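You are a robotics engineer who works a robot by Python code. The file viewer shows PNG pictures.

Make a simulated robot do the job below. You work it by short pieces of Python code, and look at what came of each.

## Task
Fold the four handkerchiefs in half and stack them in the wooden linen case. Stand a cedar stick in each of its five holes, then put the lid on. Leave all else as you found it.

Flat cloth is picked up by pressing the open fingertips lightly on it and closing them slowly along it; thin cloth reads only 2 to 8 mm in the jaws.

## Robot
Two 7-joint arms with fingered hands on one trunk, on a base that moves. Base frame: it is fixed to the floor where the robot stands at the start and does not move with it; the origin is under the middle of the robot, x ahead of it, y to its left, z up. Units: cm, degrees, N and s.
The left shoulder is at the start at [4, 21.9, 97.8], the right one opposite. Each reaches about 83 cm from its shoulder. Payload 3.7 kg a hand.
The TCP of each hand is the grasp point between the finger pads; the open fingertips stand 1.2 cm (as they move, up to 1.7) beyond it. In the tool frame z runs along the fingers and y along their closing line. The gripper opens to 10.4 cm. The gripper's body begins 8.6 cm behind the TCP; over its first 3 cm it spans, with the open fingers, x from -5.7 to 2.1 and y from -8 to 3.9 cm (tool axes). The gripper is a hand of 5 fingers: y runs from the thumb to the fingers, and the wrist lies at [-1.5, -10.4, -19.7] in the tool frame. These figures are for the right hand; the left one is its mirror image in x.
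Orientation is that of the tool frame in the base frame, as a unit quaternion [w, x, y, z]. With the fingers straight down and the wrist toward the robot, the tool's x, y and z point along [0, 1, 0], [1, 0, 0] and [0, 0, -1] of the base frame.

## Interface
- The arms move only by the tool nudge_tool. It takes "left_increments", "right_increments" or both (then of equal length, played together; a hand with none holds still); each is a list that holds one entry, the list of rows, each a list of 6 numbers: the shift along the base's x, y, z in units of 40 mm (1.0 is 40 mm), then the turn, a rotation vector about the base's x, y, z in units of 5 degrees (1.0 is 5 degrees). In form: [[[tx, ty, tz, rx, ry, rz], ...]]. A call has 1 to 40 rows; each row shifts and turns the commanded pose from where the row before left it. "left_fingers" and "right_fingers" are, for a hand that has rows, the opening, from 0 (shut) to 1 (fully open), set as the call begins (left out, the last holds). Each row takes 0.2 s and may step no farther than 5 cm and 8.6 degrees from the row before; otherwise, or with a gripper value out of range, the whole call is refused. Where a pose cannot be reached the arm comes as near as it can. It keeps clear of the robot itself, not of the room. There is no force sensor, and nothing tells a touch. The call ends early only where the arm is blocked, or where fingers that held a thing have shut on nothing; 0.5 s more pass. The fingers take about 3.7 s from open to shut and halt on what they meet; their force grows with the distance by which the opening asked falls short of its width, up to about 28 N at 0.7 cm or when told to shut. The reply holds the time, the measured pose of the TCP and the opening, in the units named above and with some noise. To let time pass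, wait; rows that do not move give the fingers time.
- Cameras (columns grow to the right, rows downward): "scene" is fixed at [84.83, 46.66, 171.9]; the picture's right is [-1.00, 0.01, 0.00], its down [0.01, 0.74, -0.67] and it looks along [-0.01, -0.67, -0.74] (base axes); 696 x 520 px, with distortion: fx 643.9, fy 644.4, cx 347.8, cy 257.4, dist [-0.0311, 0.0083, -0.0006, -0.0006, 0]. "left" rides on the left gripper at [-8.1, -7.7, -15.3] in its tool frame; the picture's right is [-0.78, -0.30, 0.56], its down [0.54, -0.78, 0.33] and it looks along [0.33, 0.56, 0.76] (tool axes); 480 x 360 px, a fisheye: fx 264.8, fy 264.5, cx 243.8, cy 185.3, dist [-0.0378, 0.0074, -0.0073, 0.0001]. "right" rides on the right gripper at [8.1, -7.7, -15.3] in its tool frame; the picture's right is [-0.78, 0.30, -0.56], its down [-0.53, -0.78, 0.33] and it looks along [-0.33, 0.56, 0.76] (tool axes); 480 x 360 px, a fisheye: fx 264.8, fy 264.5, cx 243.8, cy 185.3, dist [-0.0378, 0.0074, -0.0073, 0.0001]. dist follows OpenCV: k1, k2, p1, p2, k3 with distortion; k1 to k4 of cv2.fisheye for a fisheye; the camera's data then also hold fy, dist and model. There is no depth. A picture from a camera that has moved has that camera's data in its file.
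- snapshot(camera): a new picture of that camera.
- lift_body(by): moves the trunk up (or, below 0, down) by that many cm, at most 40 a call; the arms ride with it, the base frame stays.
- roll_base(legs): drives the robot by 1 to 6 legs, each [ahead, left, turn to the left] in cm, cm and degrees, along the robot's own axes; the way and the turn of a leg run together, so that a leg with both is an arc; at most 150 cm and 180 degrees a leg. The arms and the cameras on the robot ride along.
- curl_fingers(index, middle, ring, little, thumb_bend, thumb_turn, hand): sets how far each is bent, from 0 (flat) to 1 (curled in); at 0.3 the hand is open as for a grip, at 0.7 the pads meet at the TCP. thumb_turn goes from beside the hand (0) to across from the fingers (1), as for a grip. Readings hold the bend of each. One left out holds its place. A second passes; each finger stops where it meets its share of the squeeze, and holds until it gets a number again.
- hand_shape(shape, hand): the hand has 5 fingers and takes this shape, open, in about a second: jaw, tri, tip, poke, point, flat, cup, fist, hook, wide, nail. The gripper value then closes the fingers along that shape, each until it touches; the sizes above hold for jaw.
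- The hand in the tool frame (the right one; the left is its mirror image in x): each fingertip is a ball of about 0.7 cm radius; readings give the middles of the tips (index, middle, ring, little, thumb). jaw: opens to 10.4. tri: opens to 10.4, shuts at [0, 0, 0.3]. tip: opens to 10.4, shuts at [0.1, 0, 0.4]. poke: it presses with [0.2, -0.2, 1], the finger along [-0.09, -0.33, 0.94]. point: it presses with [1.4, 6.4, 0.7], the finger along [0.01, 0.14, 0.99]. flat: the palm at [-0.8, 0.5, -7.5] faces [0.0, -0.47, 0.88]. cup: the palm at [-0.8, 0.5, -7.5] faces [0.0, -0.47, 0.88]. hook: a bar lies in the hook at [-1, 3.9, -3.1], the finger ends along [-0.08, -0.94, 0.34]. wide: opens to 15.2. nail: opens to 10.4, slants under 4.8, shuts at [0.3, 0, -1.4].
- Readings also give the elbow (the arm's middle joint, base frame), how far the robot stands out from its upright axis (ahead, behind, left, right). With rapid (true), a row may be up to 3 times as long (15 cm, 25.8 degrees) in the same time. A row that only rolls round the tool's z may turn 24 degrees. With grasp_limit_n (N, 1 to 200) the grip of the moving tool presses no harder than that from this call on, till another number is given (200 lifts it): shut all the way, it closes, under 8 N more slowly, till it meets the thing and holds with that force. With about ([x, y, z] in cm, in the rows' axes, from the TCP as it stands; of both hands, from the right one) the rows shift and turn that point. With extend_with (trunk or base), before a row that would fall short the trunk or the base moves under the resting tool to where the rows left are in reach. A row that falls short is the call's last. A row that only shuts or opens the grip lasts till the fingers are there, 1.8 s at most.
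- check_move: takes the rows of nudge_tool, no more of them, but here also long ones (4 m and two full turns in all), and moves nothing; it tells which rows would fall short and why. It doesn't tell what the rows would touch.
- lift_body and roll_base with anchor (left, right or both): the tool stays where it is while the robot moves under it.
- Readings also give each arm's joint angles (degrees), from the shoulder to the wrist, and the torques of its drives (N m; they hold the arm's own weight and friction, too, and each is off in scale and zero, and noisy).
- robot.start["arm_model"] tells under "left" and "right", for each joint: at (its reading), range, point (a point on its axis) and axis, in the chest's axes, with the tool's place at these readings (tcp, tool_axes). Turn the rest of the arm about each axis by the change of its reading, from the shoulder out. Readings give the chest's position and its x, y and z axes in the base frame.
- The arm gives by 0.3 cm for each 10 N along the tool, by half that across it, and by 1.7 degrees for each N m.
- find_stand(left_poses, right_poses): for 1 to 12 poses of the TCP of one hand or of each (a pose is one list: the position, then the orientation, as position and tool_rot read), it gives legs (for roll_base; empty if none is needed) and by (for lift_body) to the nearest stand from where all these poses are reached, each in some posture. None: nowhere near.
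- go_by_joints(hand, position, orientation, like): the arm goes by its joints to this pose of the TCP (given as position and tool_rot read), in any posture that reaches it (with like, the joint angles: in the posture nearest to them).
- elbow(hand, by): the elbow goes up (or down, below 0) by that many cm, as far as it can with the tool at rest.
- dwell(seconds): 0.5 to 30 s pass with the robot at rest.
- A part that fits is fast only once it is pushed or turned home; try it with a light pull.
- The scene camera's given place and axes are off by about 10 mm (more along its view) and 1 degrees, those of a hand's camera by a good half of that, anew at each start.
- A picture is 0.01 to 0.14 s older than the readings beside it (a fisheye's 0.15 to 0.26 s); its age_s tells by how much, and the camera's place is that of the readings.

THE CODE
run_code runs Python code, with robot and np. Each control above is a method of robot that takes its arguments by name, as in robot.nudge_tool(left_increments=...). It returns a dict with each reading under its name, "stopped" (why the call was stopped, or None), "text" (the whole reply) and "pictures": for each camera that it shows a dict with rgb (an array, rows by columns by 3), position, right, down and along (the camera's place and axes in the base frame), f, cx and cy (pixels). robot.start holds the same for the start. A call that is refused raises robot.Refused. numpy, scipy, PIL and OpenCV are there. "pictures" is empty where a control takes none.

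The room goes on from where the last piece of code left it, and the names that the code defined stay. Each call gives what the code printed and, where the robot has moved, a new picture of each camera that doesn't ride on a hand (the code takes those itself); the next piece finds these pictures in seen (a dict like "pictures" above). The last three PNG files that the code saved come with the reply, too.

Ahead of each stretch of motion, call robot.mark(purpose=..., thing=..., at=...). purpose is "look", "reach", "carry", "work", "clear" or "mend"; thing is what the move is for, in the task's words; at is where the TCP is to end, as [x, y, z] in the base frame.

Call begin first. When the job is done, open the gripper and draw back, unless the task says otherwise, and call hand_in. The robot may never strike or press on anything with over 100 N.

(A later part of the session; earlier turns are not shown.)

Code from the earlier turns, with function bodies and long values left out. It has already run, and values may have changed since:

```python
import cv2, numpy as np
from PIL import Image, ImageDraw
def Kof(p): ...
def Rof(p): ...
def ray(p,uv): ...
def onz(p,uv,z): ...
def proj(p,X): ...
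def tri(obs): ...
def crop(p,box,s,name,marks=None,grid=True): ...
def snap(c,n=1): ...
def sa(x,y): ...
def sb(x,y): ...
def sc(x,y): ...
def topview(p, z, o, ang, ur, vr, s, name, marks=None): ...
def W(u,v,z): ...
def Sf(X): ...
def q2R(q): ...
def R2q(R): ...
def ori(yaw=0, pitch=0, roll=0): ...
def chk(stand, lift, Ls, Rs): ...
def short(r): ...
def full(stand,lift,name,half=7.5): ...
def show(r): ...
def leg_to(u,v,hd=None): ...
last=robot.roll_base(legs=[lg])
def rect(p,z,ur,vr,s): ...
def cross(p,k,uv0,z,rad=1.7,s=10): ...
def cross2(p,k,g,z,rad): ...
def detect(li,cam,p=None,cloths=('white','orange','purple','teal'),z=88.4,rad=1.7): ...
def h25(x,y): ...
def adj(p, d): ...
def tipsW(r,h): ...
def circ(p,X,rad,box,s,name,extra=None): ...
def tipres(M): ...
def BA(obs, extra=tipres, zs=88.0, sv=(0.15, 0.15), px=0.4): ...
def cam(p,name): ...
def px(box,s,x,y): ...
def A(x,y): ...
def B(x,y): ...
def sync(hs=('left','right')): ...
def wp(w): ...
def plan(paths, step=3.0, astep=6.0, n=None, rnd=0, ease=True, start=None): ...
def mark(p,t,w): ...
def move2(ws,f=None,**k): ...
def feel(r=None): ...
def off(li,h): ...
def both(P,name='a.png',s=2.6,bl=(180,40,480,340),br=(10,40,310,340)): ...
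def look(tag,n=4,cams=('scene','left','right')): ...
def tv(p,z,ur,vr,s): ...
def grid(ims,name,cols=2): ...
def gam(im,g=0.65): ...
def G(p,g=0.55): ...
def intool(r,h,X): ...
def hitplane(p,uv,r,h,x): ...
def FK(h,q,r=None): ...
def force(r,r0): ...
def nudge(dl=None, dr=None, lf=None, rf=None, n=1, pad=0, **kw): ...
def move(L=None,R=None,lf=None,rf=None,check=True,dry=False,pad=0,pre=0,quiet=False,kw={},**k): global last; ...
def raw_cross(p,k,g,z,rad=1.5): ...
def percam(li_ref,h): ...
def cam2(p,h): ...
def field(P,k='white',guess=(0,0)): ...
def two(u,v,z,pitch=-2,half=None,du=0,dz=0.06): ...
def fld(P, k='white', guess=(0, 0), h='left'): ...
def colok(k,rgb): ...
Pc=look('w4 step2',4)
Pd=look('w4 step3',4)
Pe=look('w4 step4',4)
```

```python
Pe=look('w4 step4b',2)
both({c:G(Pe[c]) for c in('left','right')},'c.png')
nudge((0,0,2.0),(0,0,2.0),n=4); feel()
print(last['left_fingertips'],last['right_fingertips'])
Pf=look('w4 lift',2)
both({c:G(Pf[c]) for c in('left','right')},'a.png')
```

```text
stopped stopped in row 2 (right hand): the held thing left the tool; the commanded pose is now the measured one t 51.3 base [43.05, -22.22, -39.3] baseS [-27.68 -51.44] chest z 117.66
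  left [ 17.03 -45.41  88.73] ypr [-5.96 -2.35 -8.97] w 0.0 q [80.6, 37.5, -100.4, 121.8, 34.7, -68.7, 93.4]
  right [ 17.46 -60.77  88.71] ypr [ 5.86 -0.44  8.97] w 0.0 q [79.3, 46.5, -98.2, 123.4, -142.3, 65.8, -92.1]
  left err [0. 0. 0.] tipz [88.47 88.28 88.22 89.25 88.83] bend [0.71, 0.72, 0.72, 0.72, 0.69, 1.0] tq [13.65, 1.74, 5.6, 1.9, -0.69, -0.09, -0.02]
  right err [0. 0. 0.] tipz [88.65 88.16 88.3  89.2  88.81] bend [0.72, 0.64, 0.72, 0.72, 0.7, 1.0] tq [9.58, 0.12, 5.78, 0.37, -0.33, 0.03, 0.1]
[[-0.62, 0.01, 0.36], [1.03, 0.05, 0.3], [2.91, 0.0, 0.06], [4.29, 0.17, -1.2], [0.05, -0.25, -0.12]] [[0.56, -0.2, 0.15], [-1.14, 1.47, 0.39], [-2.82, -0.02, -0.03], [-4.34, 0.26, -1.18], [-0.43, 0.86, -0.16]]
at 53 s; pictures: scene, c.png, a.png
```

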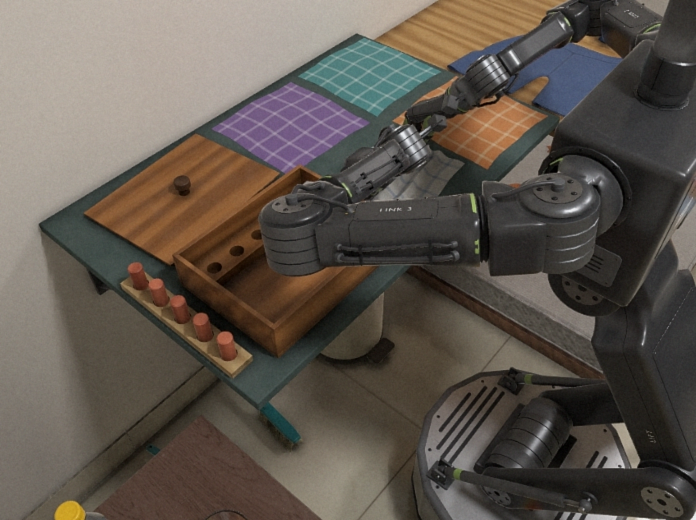

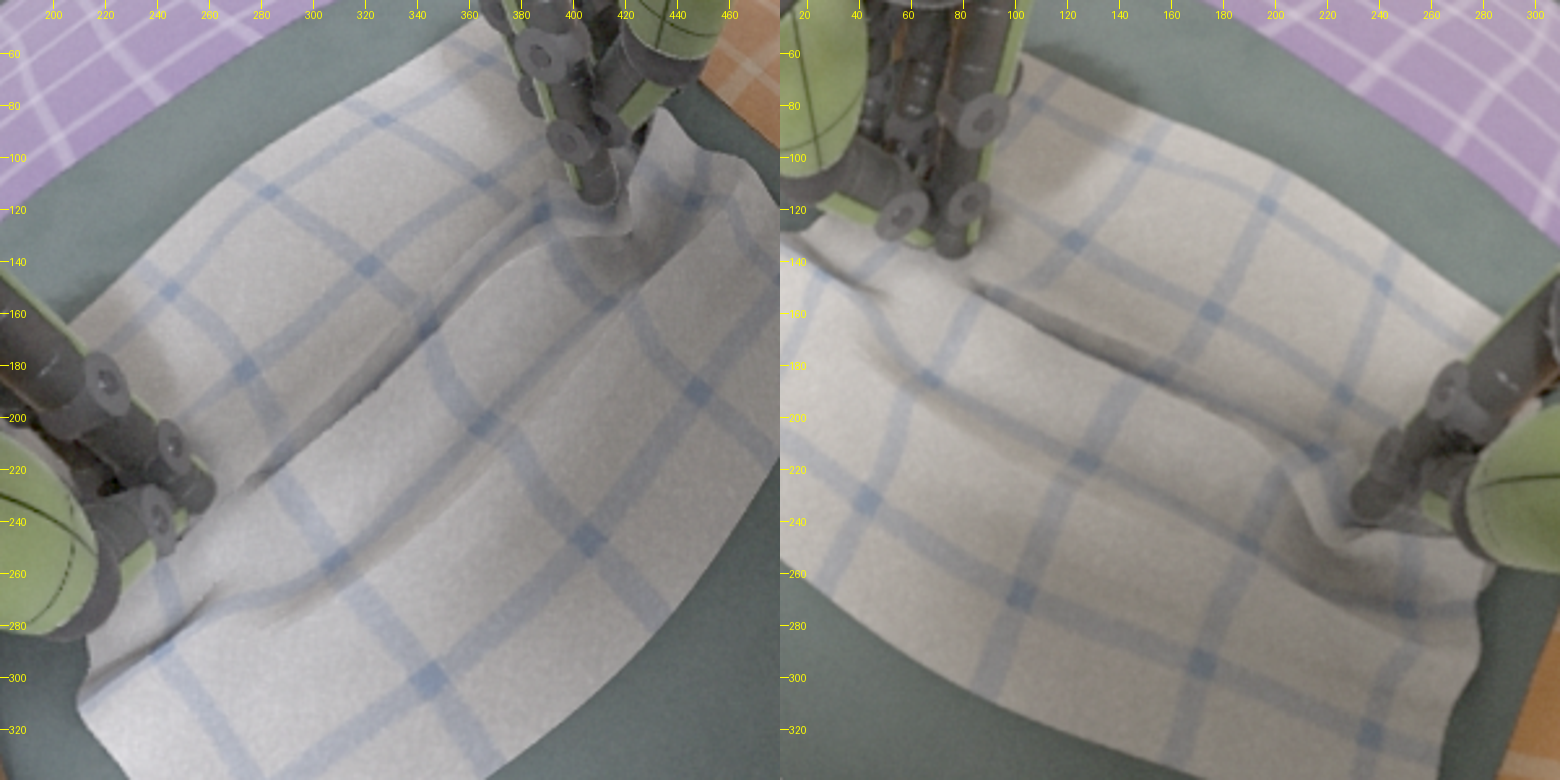

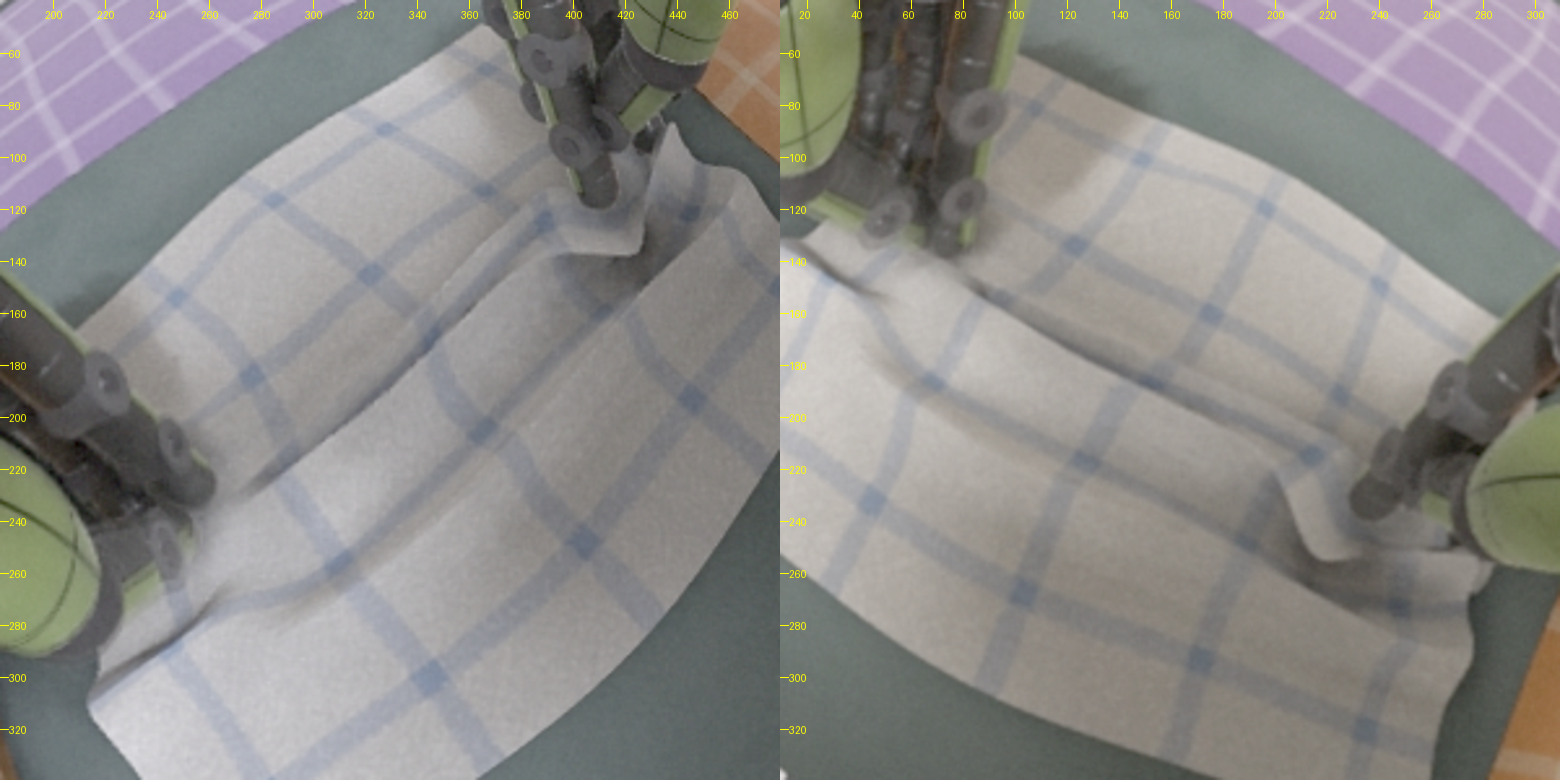

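```python
nudge((0,0,2.0),(0,0,2.0),n=4); feel()
print(last['left_fingertips'],last['right_fingertips'])
Pg=look('w4 lift2',1)
both({c:G(Pg[c]) for c in('left','right')},'a.png')
```

```text
stopped None t 56.2 base [43.05, -22.22, -39.3] baseS [-27.68 -51.44] chest z 117.67
  left [ 17.   -45.41  90.73] ypr [-5.85 -2.44 -9.01] w 0.34 q [82.6, 37.9, -98.7, 123.2, 37.8, -70.3, 92.5]
  right [ 17.48 -60.79  90.69] ypr [ 5.69 -0.58  9.02] w 0.0 q [81.6, 46.9, -96.8, 124.6, -139.0, 67.3, -93.1]
  left err [-0.04 -0.    0.  ] tipz [90.46 90.1  90.37 91.19 90.62] bend [0.7, 0.71, 0.71, 0.71, 0.64, 1.0] tq [13.25, 1.13, 5.36, 1.33, -0.76, 0.11, -0.06]
  right err [ 0.02 -0.02 -0.02] tipz [90.78 89.97 90.26 91.18 90.62] bend [0.73, 0.64, 0.71, 0.71, 0.7, 1.0] tq [8.75, 0.88, 5.37, -0.27, -0.48, -0.16, 0.13]
[[-0.8, 0.38, 0.42], [1.27, 0.32, 0.45], [2.74, 0.45, -0.05], [4.23, 0.6, -1.11], [0.23, -0.87, 0.04]] [[0.66, -0.32, 0.01], [-1.19, 1.45, 0.56], [-2.79, 0.33, 0.0], [-4.32, 0.53, -1.18], [-0.29, 0.61, 0.03]]
at 56 s; pictures: scene, a.png
```

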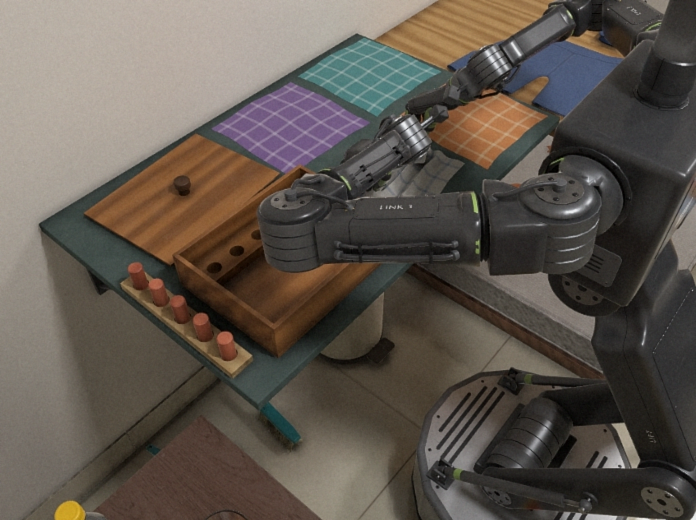

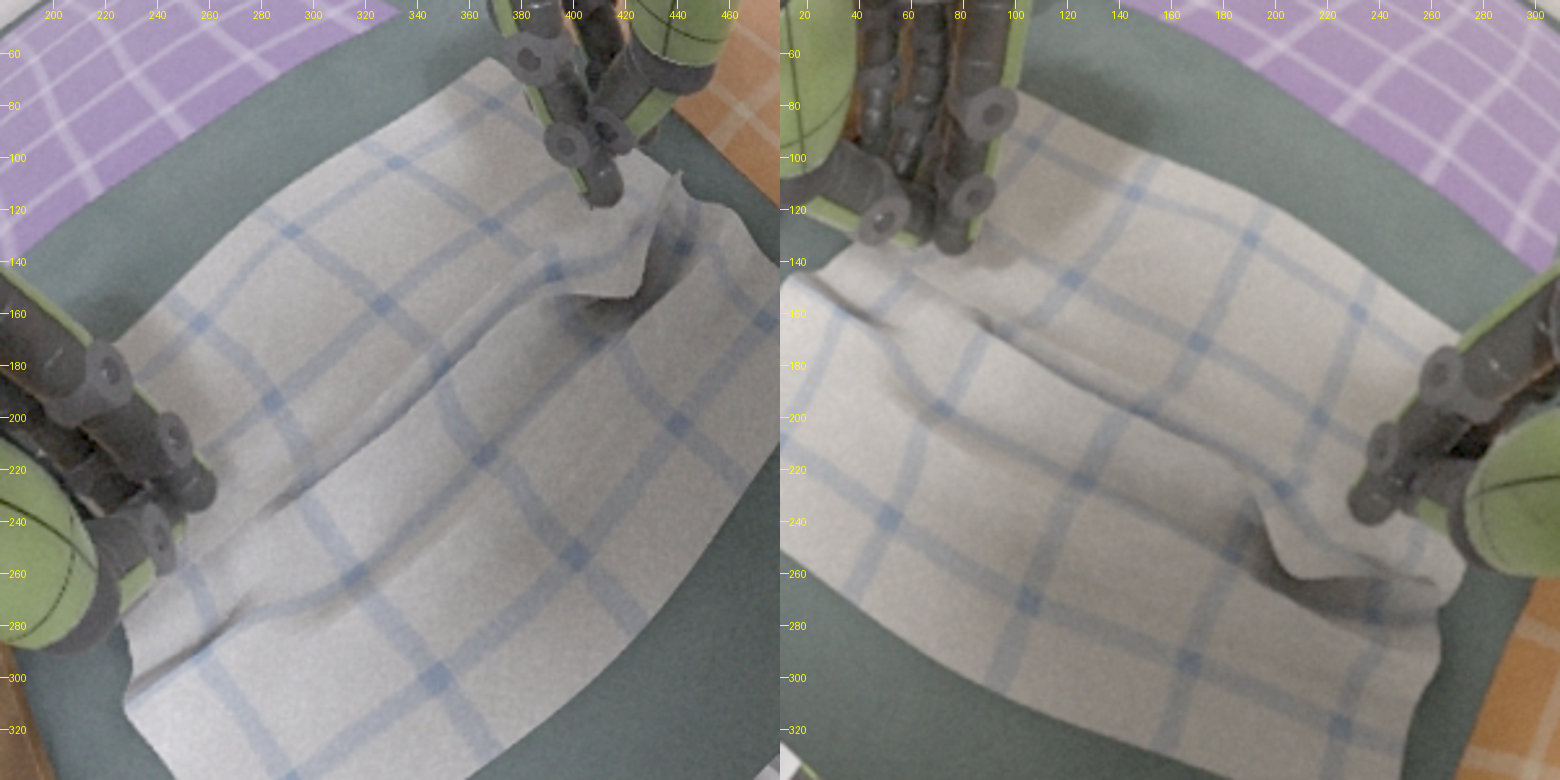

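```python
mark('mend','white handkerchief',(17.0,-45.4,88.4))
nudge((0,0,0),(0,0,0),lf=0.6,rf=0.6,pad=1,grasp_limit_n=8); feel()
Ph=look('w5 open',8)
crop(G(Ph['left']),(200,50,480,340),5,'a.png');crop(G(Ph['right']),(0,60,290,340),5,'b.png')
grid([gam(tv(cam2(Ph[c],c),87.0,(3,32),(-68,-38),24)) for c in('left','right')],'c.png')
```

```text
stopped None t 57.8 base [43.05, -22.22, -39.3] baseS [-27.68 -51.44] chest z 117.67
  left [ 17.   -45.43  90.7 ] ypr [-5.96 -2.35 -8.97] w 6.16 q [82.6, 37.9, -98.7, 123.2, 37.8, -70.2, 92.5]
  right [ 17.48 -60.79  90.67] ypr [ 5.7  -0.48  9.07] w 6.5 q [81.5, 46.9, -96.8, 124.6, -139.0, 67.3, -93.1]
  left err [-0.04 -0.02 -0.03] tipz [90.59 90.34 90.39 91.48 90.28] bend [0.46, 0.46, 0.46, 0.47, 0.47, 1.0] tq [13.21, 1.21, 5.29, 1.57, -0.78, 0.05, -0.02]
  right err [ 0.02 -0.02 -0.04] tipz [90.47 90.1  90.23 91.23 90.16] bend [0.46, 0.46, 0.46, 0.46, 0.44, 1.0] tq [8.51, 0.49, 5.7, -0.13, -0.49, -0.06, 0.15]
at 58 s; pictures: scene, a.png, b.png, c.png
```

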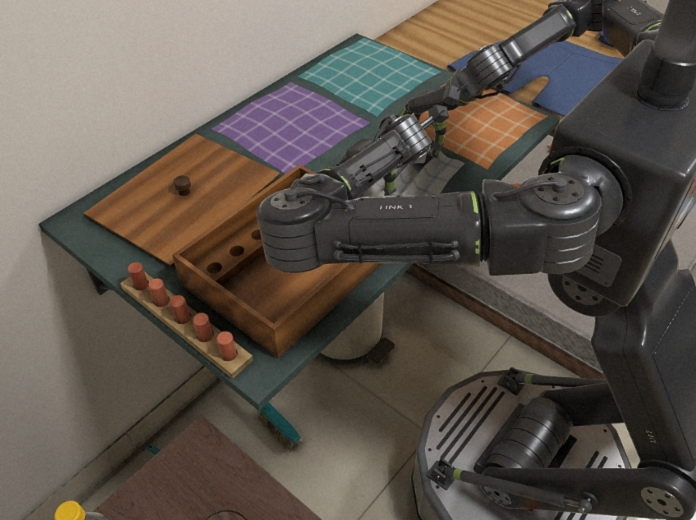

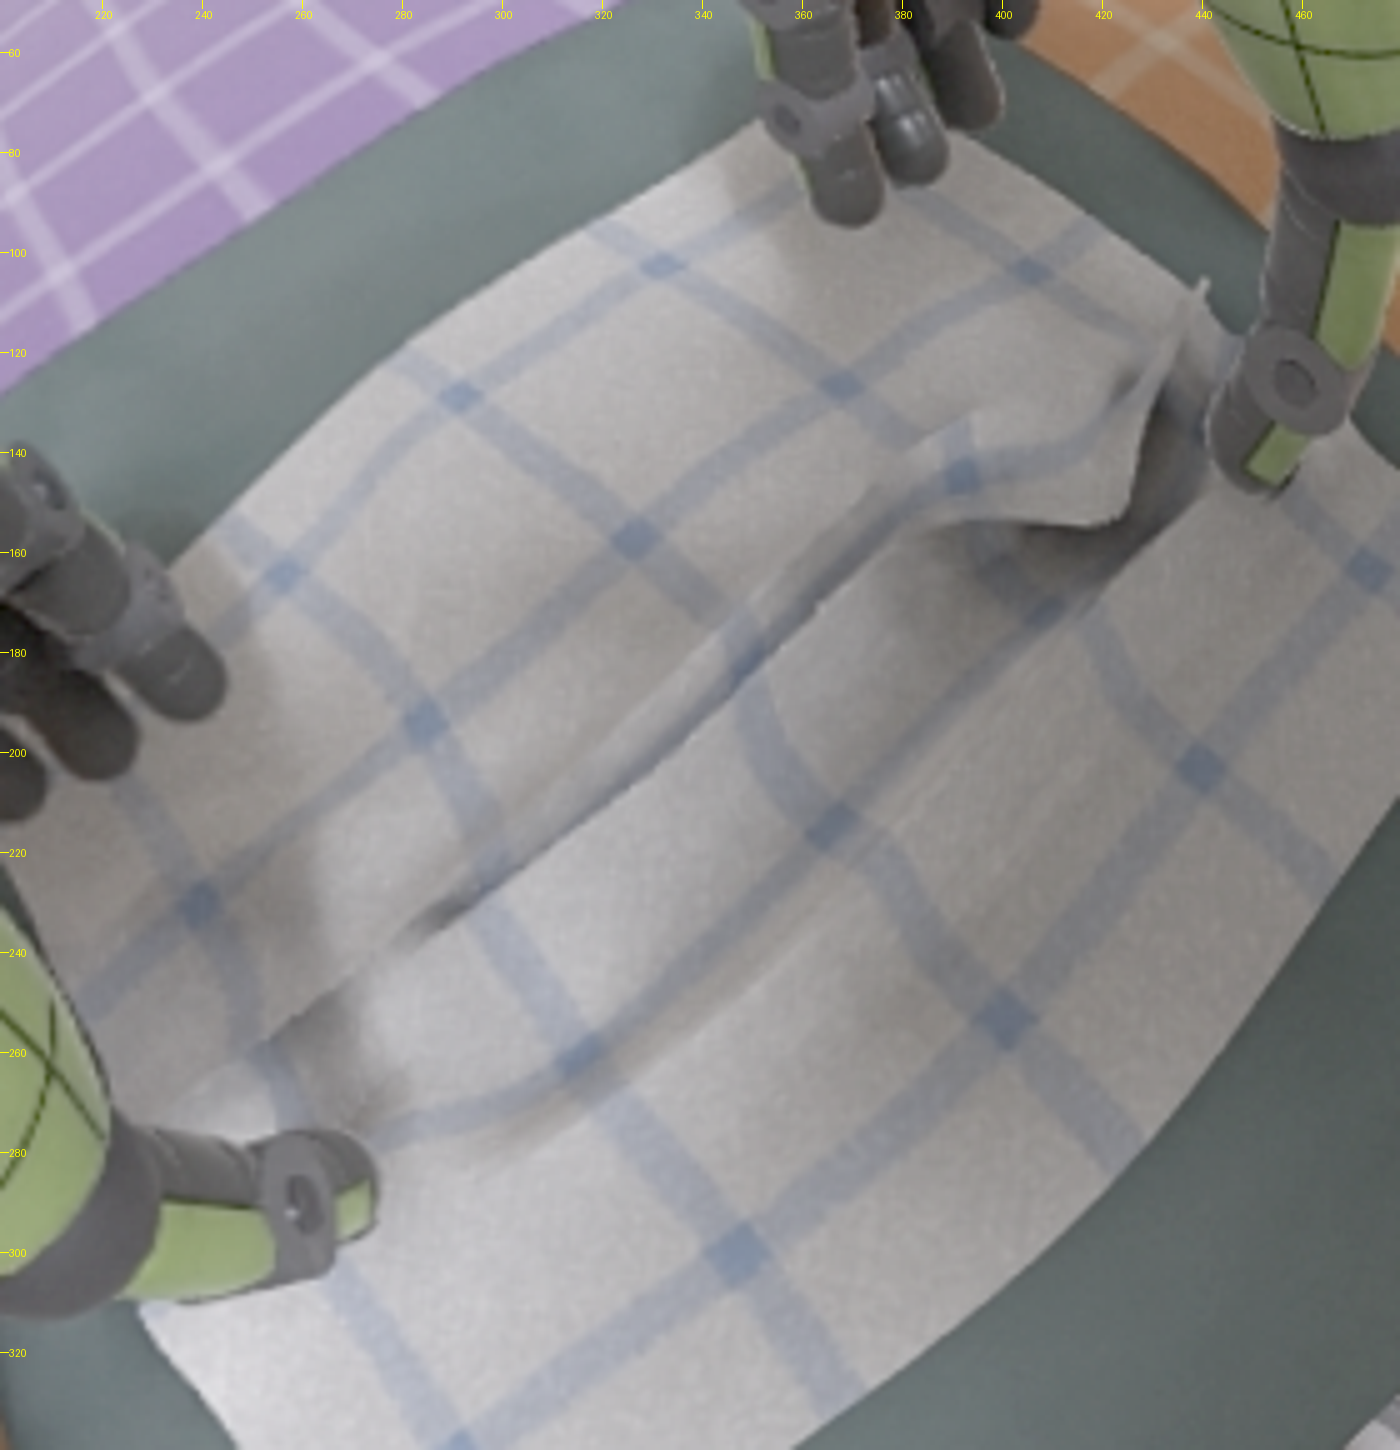

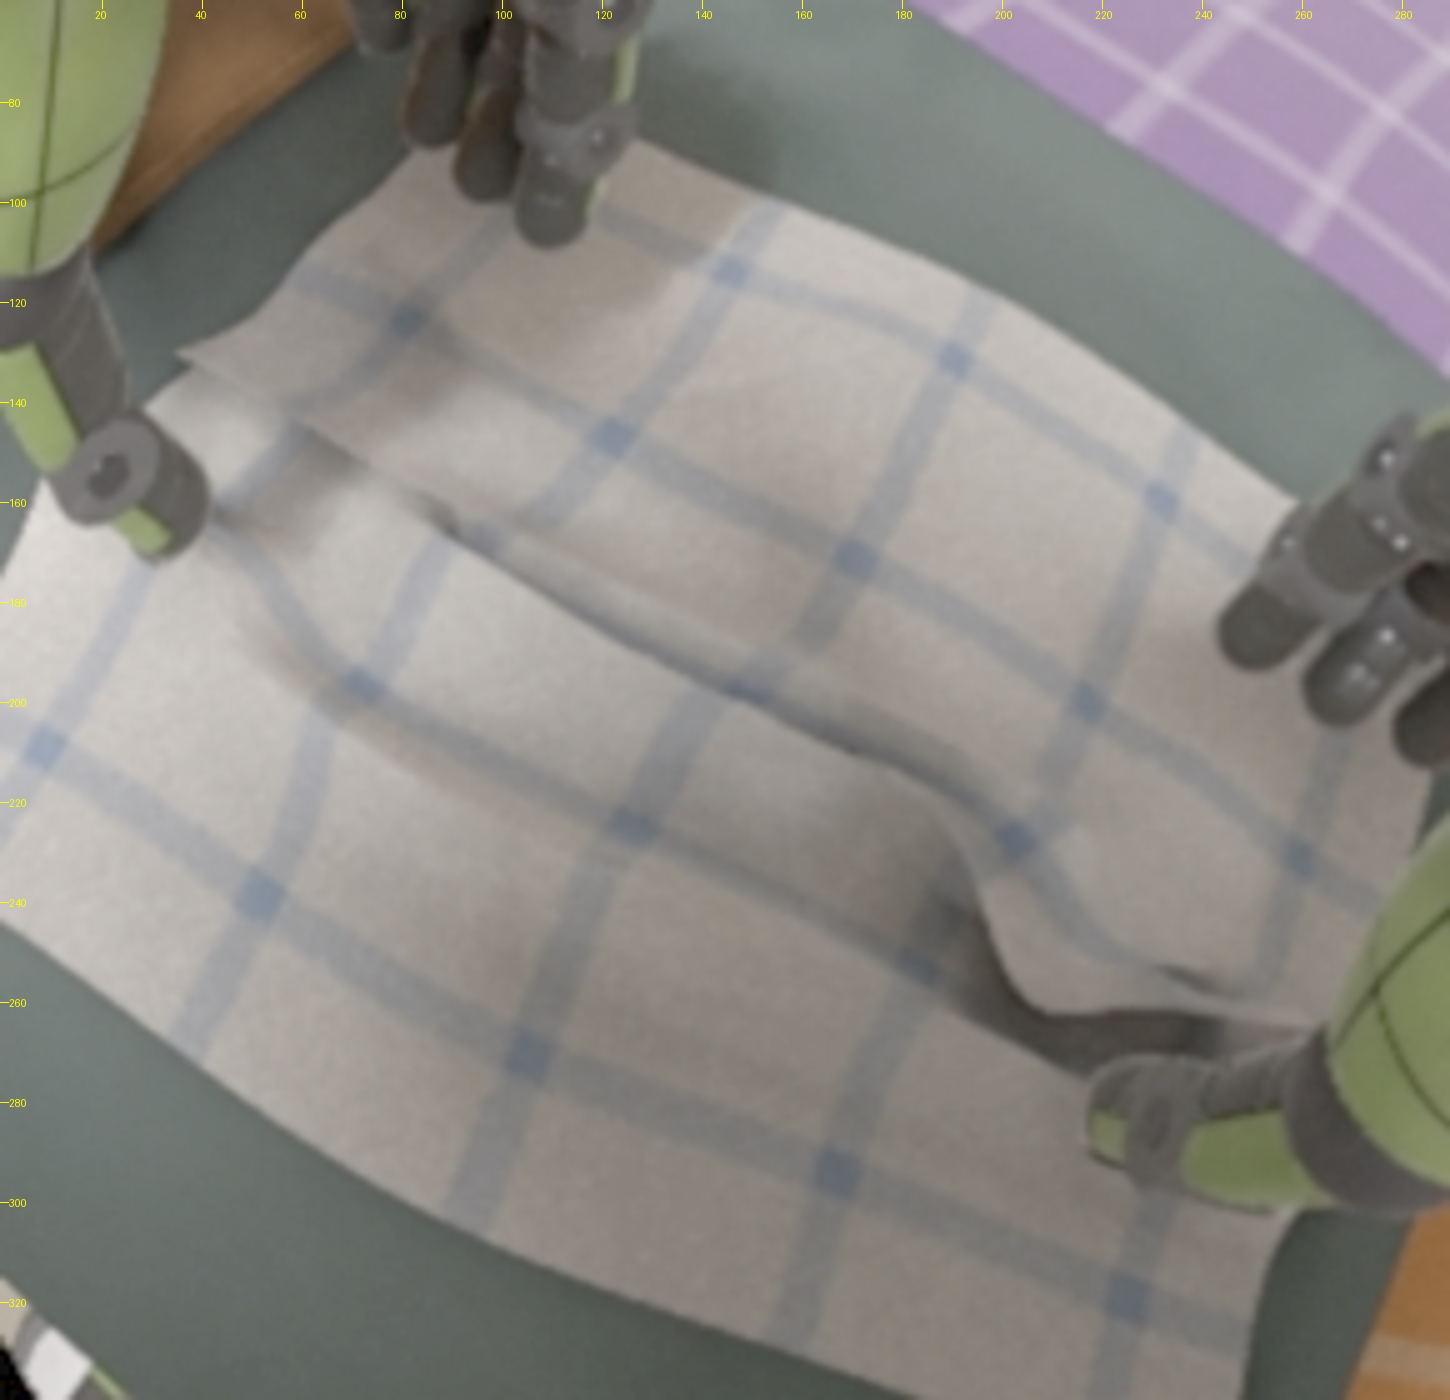

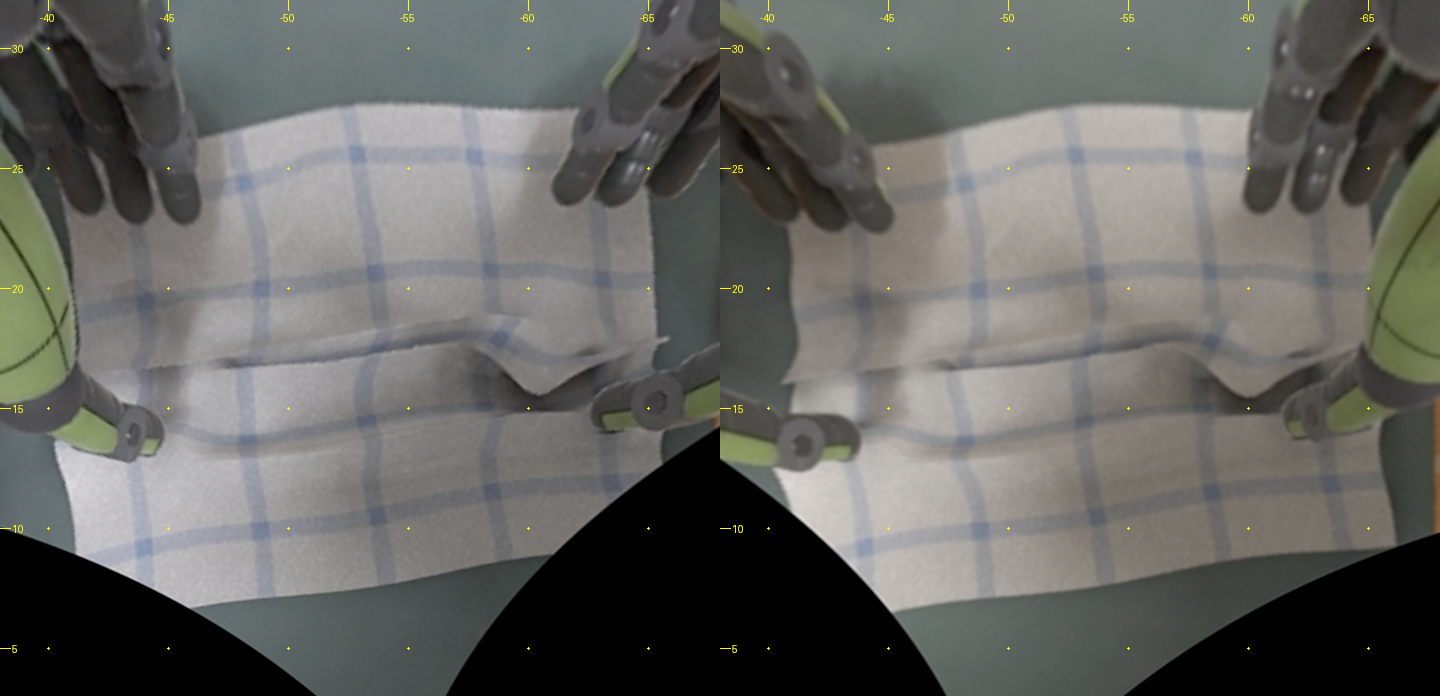

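```python
for h in('left','right'):
    last=robot.hand_shape(shape='tip',hand=h)
show(last); feel(); print(last['left_fingertips'],last['right_fingertips'])
Pi=look('tip open',4)
crop(G(Pi['left']),(160,0,480,360),3.5,'a.png');crop(G(Pi['right']),(0,0,320,360),3.5,'b.png')
```

```text
stopped None t 59.5 base [43.05, -22.22, -39.3] baseS [-27.68 -51.44] chest z 117.67
  left [ 17.   -45.43  90.7 ] ypr [-5.95 -2.45 -9.01] w 10.15 q [82.6, 37.9, -98.7, 123.1, 37.8, -70.2, 92.5]
  right [ 17.48 -60.79  90.67] ypr [ 5.7  -0.48  9.07] w 9.92 q [81.5, 46.9, -96.8, 124.6, -139.0, 67.3, -93.1]
  left err [-0.04 -0.02 -0.03] tipz [90.65 95.19 95.74 96.12 90.2 ] bend [0.31, 0.93, 0.95, 0.96, 0.29, 0.99] tq [13.17, 1.19, 5.3, 1.39, -0.77, 0.05, -0.01]
  right err [ 0.02 -0.02 -0.04] tipz [90.57 94.95 95.37 95.57 90.44] bend [0.31, 0.92, 0.92, 0.93, 0.33, 0.98] tq [8.79, 0.57, 5.61, -0.33, -0.46, -0.06, 0.1]
[[0.05, 5.58, 0.28], [0.95, -0.42, -4.72], [2.54, -0.73, -5.54], [3.62, -0.85, -6.1], [0.03, -5.94, 0.24]] [[0.04, 5.87, 0.16], [-0.94, -0.35, -4.49], [-2.4, -0.79, -5.15], [-3.61, -0.89, -5.55], [-0.06, -5.87, 0.17]]
at 60 s; pictures: scene, a.png, b.png
```

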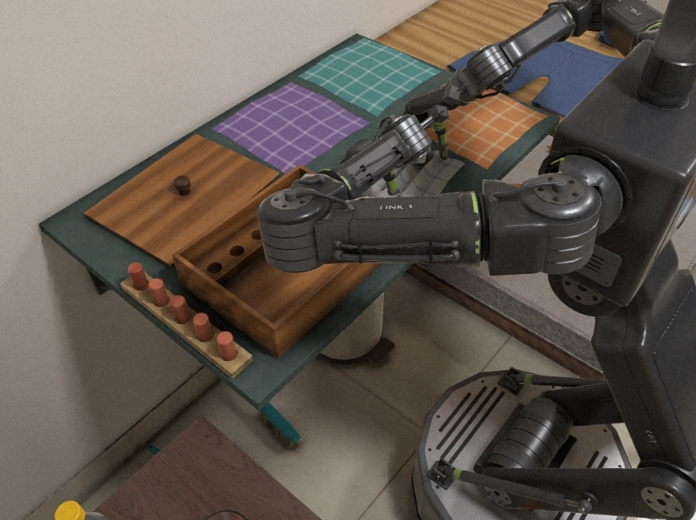

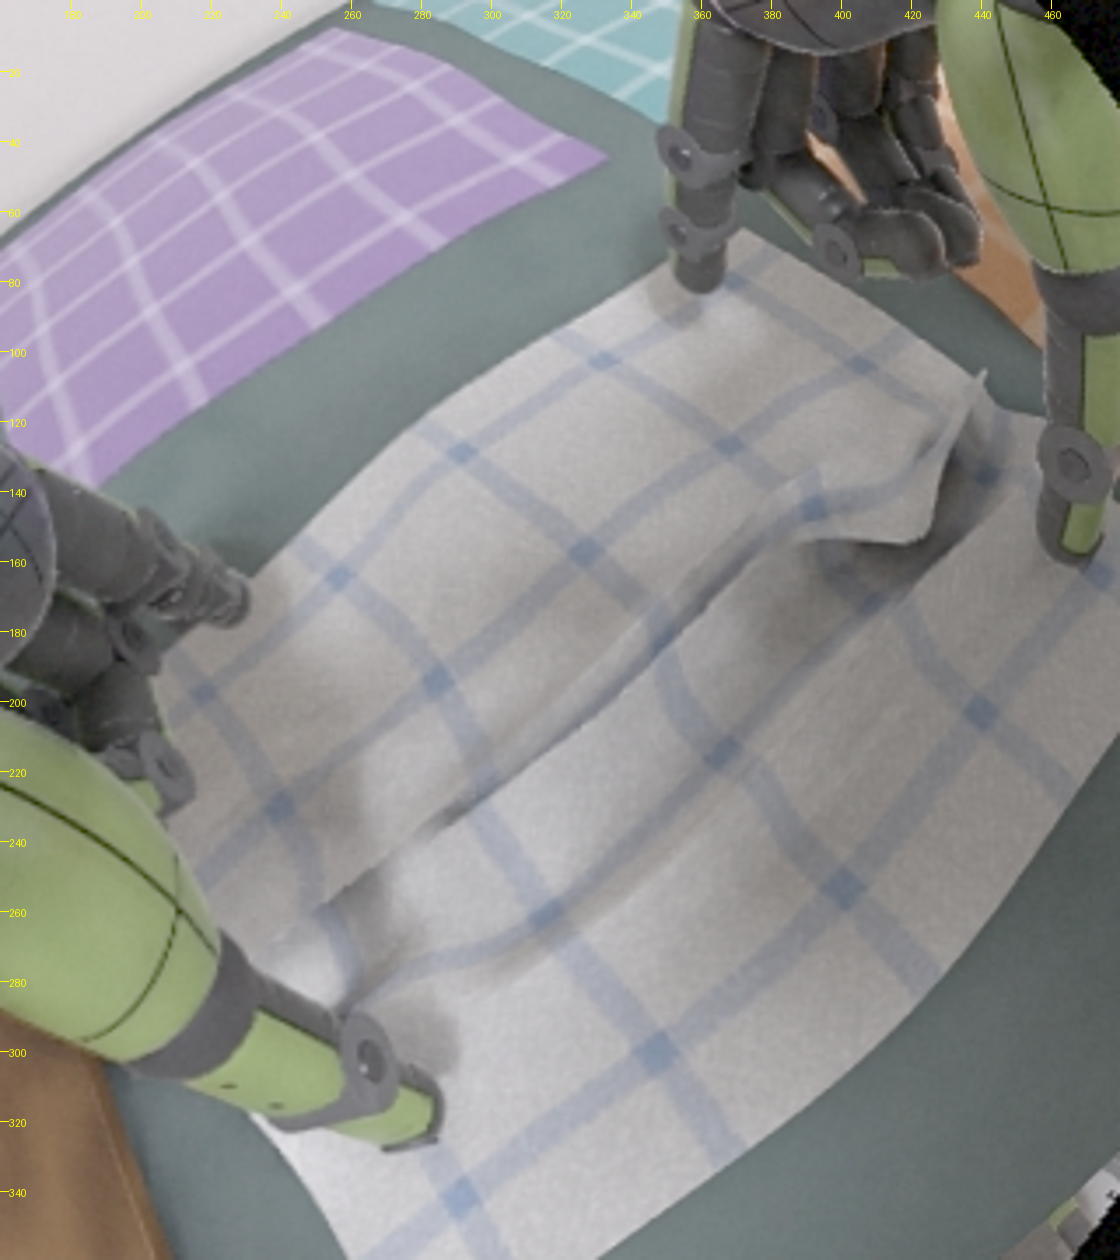

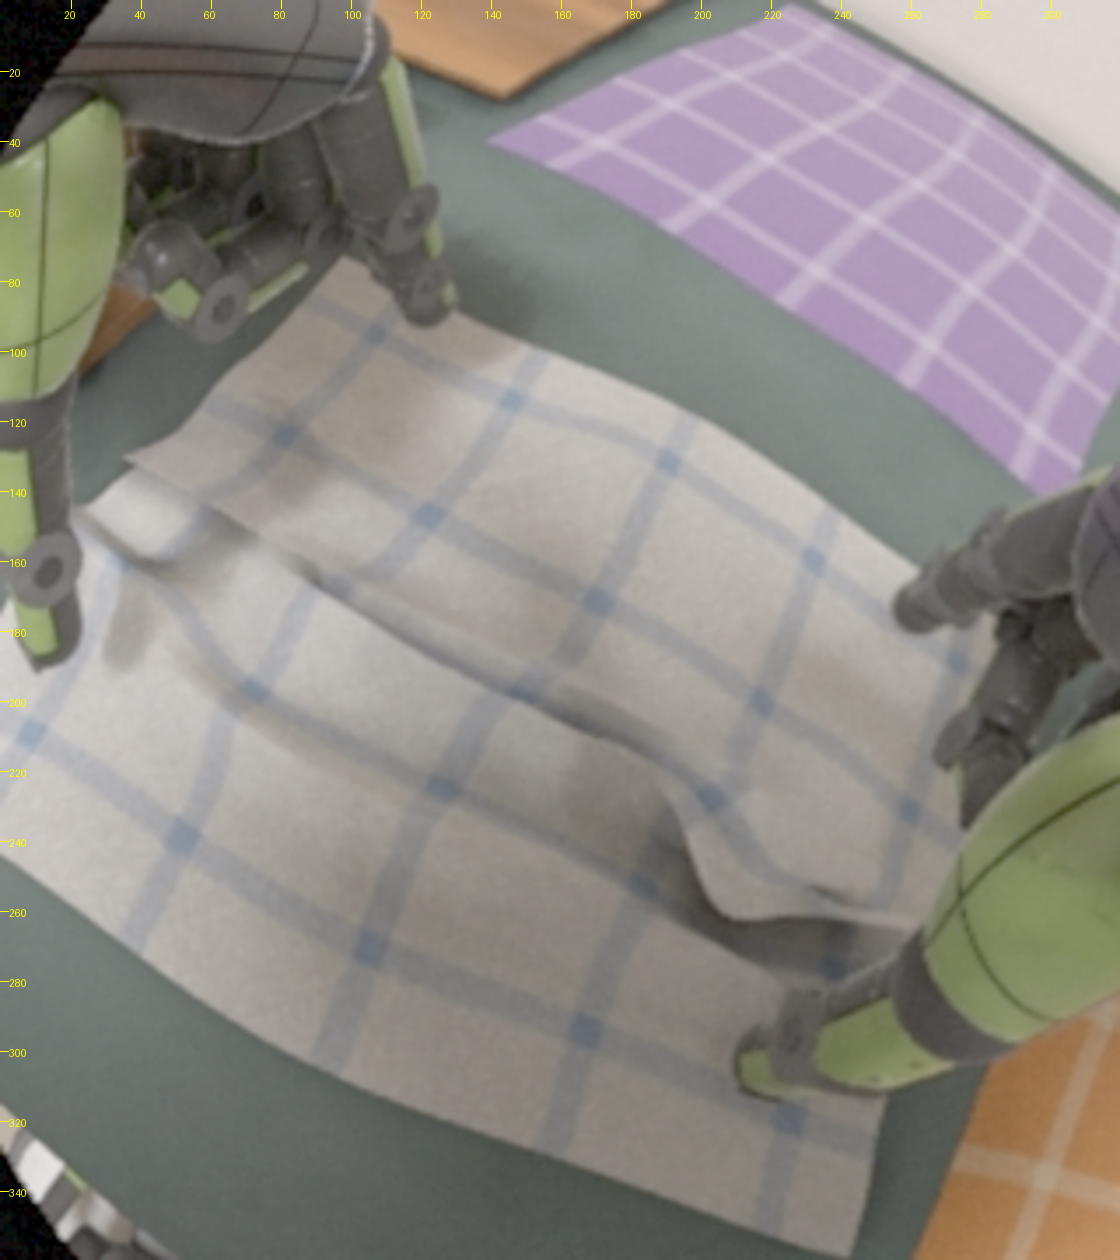

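```python
move(L=[(16.4,-45.4,89.2,-6,0.1,-9)],R=[(17.2,-60.8,89.2,6,0.1,9)],lf=0.42,rf=0.42,n=8,pad=2,kw={'grasp_limit_n':200}); feel(); free=last
print(last['left_fingertips'],last['right_fingertips'])
move(L=[(16.4,-45.4,88.12,-6,0.1,-9)],R=[(17.2,-60.8,88.19,6,0.1,9)],n=4,pad=1); feel(); force(last,free)
Pj=look('tip touch',4)
both({c:G(Pj[c]) for c in('left','right')},'a.png')
both({c:G(Pj[c]) for c in('left','right')},'c.png',s=6,bl=(360,50,480,180),br=(0,60,120,190))
```

```text
stopped None t 61.8 base [43.05, -22.22, -39.3] baseS [-27.68 -51.44] chest z 117.67
  left [ 16.36 -45.43  89.18] ypr [-6.03 -0.13 -8.94] w 4.33 q [81.1, 37.5, -99.2, 122.1, 38.6, -69.6, 92.1]
  right [ 17.21 -60.87  89.23] ypr [ 5.74 -0.07  8.77] w 4.18 q [79.9, 46.6, -97.6, 124.1, -140.9, 66.7, -92.6]
  left err [-0.04 -0.03 -0.02] tipz [88.83 93.69 94.26 94.71 88.92] bend [0.53, 0.93, 0.95, 0.96, 0.54, 1.0] tq [13.48, 1.36, 5.18, 1.48, -0.7, 0.07, -0.06]
  right err [ 0.01 -0.07  0.03] tipz [88.82 93.74 94.4  94.8  88.93] bend [0.53, 0.93, 0.95, 0.96, 0.54, 1.0] tq [8.8, 1.36, 5.12, 0.33, -0.35, -0.04, 0.08]
[[0.02, 2.87, 0.36], [0.95, -0.42, -4.72], [2.54, -0.73, -5.54], [3.57, -0.87, -6.16], [-0.02, -3.05, 0.26]] [[-0.03, 2.91, 0.41], [-0.88, -0.33, -4.7], [-2.5, -0.71, -5.62], [-3.59, -0.83, -6.19], [-0.03, -3.06, 0.3]]
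stopped None t 62.9 base [43.05, -22.22, -39.3] baseS [-27.68 -51.44] chest z 117.67
  left [ 16.39 -45.36  88.22] ypr [-6.03 -0.13 -8.94] w 4.41 q [79.7, 37.4, -99.6, 121.4, 37.0, -68.9, 92.2]
  right [ 17.23 -60.83  88.3 ] ypr [5.74 0.03 8.83] w 4.33 q [78.6, 46.4, -98.1, 123.3, -142.4, 66.0, -92.3]
  left err [-0.01  0.04  0.1 ] tipz [87.87 92.73 93.3  93.75 87.96] bend [0.53, 0.93, 0.95, 0.96, 0.54, 1.0] tq [12.02, 0.52, 4.79, 1.61, -0.45, -0.02, -0.01]
  right err [ 0.03 -0.03  0.11] tipz [87.89 92.81 93.47 93.87 88.  ] bend [0.53, 0.93, 0.95, 0.96, 0.54, 1.0] tq [8.28, 0.5, 4.94, 0.09, -0.33, 0.13, 0.01]
left dtq [-1.46 -0.84 -0.39  0.13  0.25 -0.09  0.05] F 2.0 at y 3.8
right dtq [-0.52 -0.86 -0.18 -0.24  0.02  0.17 -0.07] F 1.9 at y -8.1
at 63 s; pictures: scene, a.png, c.png
```

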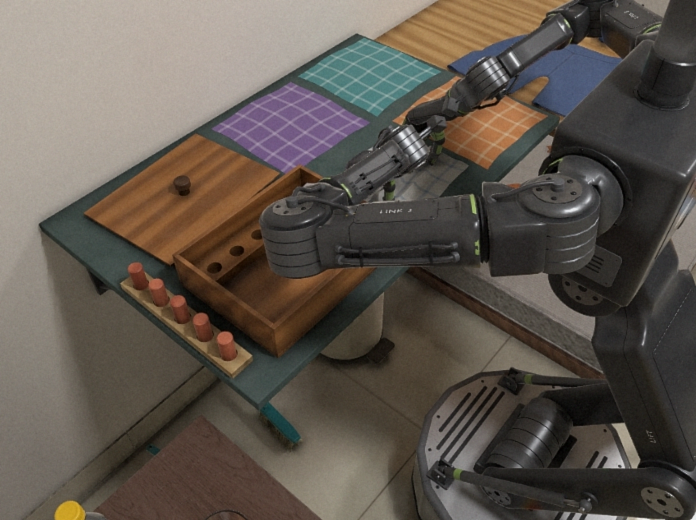

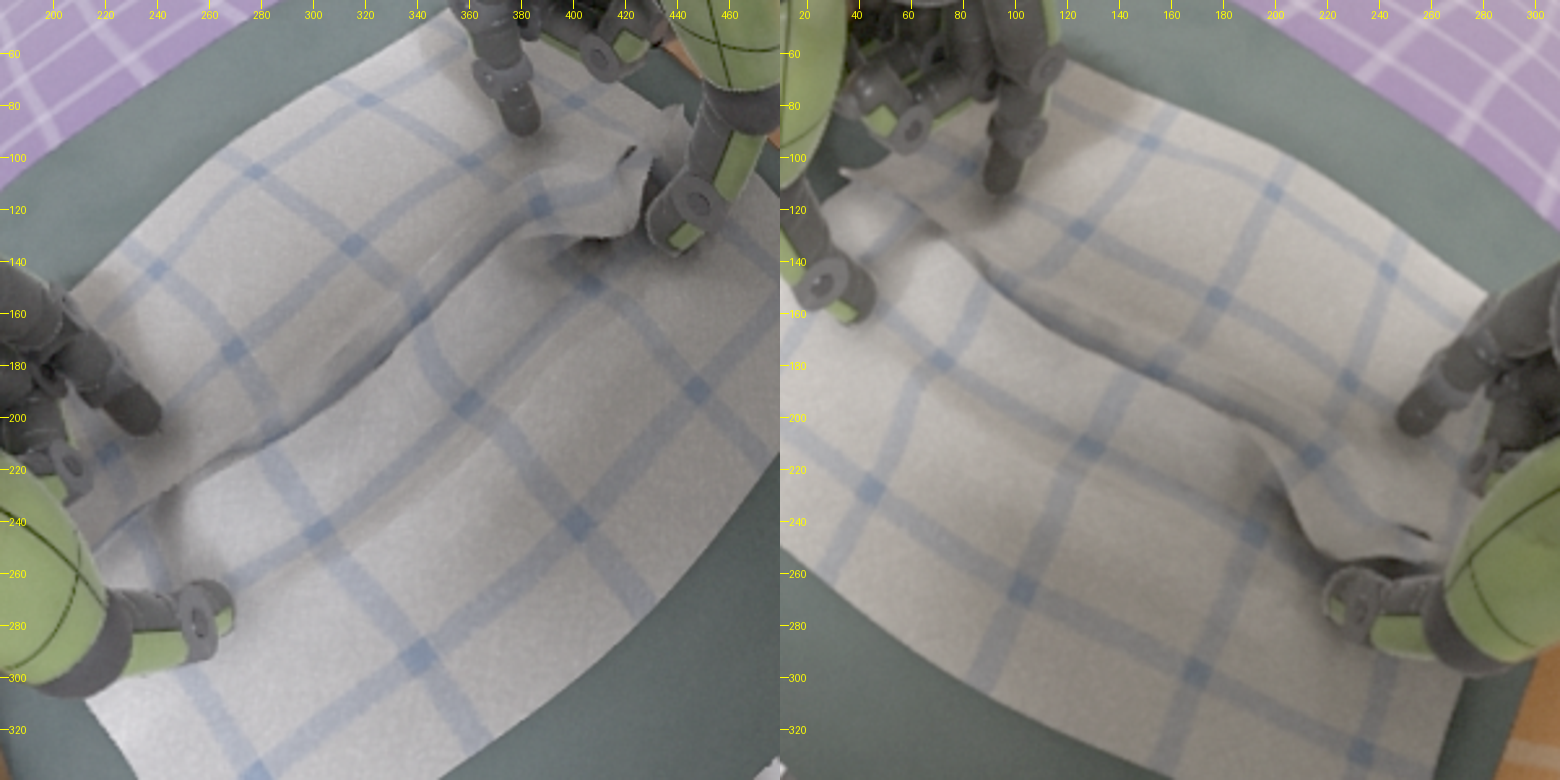

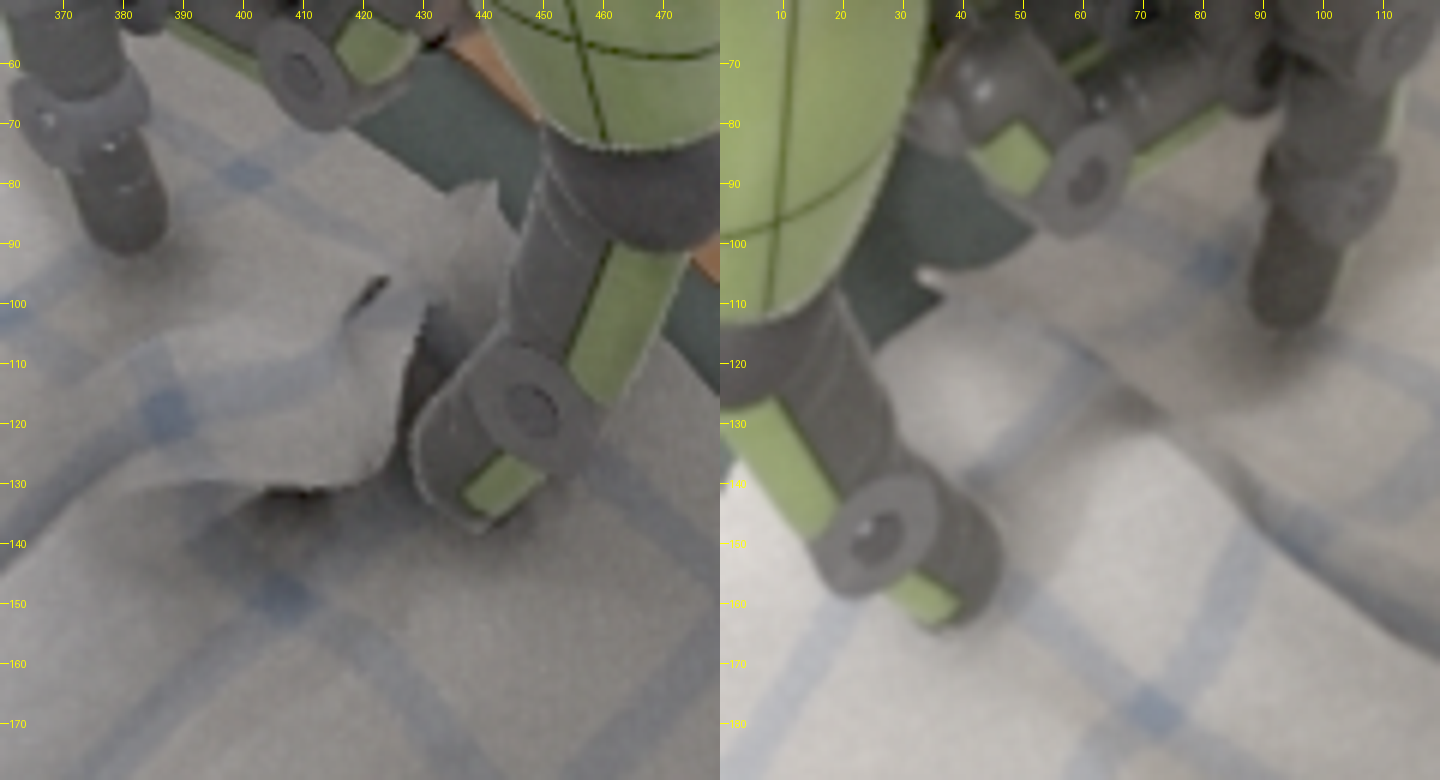

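```python
mark('work','fold the white handkerchief',(16.4,-45.4,88.1))
MV=[]
def film(n,cams=('left','right')):
    for i in range(n): MV.append({c:robot.snapshot(camera=c)['pictures'][c] for c in cams})
nudge((0,0,-0.03),(0,0,-0.05),lf=0,rf=0,grasp_limit_n=7.5); feel(); print(last['left_fingertips'],last['right_fingertips'])
film(4)
last=robot.dwell(seconds=1.0); show(last); feel(); print(last['left_fingertips'],last['right_fingertips'])
film(1)
def strip(MV,name,bl=(360,50,480,180),br=(0,60,120,190),s=2.5):
    rows=[]
    for c,b in(('left',bl),('right',br)):
        rows.append(np.concatenate([np.array(Image.fromarray(gam(m[c]['rgb'],.55)).crop(b).resize((int((b[2]-b[0])*s),int((b[3]-b[1])*s)),Image.BICUBIC)) for m in MV],1))
    Image.fromarray(np.concatenate(rows,0)).save(name)
strip(MV,'b.png')
Pk=look('tip shut',3)
both({c:G(Pk[c]) for c in('left','right')},'a.png')
both({c:G(Pk[c]) for c in('left','right')},'c.png',s=6,bl=(360,50,480,180),br=(0,60,120,190))
```

```text
stopped None t 66.0 base [43.05, -22.22, -39.3] baseS [-27.68 -51.44] chest z 117.67
  left [ 16.37 -45.38  88.15] ypr [-6.05  0.12 -8.97] w 0.46 q [79.7, 37.4, -99.6, 121.2, 37.3, -68.9, 92.0]
  right [ 17.19 -60.84  88.28] ypr [ 5.74 -0.07  8.77] w 0.46 q [78.6, 46.4, -98.2, 123.3, -142.6, 66.0, -92.2]
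  left err [-0.03  0.02  0.06] tipz [88.02 93.35 93.93 94.36 87.86] bend [0.72, 0.98, 1.0, 1.0, 0.63, 1.0] tq [12.61, 1.5, 4.73, 1.59, -0.55, 0.05, -0.07]
  right err [-0.01 -0.04  0.14] tipz [87.87 93.39 93.99 94.39 88.08] bend [0.66, 0.97, 0.99, 1.0, 0.7, 1.0] tq [7.62, 1.07, 4.26, 0.24, -0.27, 0.06, 0.17]
[[-0.84, -0.3, 0.26], [0.93, -0.36, -5.41], [2.41, -0.67, -6.23], [3.61, -0.72, -6.85], [-0.06, -1.59, 0.31]] [[0.1, 1.22, 0.43], [-0.87, -0.29, -5.31], [-2.52, -0.74, -6.17], [-3.58, -0.66, -6.74], [0.14, -0.29, 0.22]]
stopped None t 67.4 base [43.05, -22.22, -39.3] baseS [-27.68 -51.44] chest z 117.67
  left [ 16.38 -45.45  88.17] ypr [-5.9   0.14 -8.97] w 0.0 q [79.7, 37.3, -99.6, 121.2, 37.2, -68.9, 92.1]
  right [ 17.15 -60.83  88.26] ypr [ 5.73 -0.12  8.87] w 0.42 q [78.5, 46.4, -98.1, 123.4, -142.6, 66.0, -92.2]
  left err [-0.02 -0.05  0.08] tipz [88.02 93.85 94.21 94.48 87.79] bend [0.71, 1.0, 1.0, 1.0, 0.63, 1.0] tq [12.19, 2.38, 4.2, 1.11, -0.51, -0.44, -0.18]
  right err [-0.05 -0.03  0.12] tipz [87.85 93.9  94.32 94.63 88.06] bend [0.66, 1.0, 1.0, 1.0, 0.7, 1.0] tq [7.63, 1.22, 4.42, -0.24, -0.33, 0.26, 0.03]
[[-0.26, -0.19, 0.19], [0.86, -0.32, -5.89], [2.49, -0.41, -6.51], [3.78, -0.54, -6.98], [0.15, -1.63, 0.36]] [[0.1, 1.22, 0.43], [-0.88, -0.2, -5.85], [-2.63, -0.46, -6.54], [-3.77, -0.64, -7.04], [0.14, -0.29, 0.22]]
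at 67 s; pictures: scene, b.png, a.png, c.png
```

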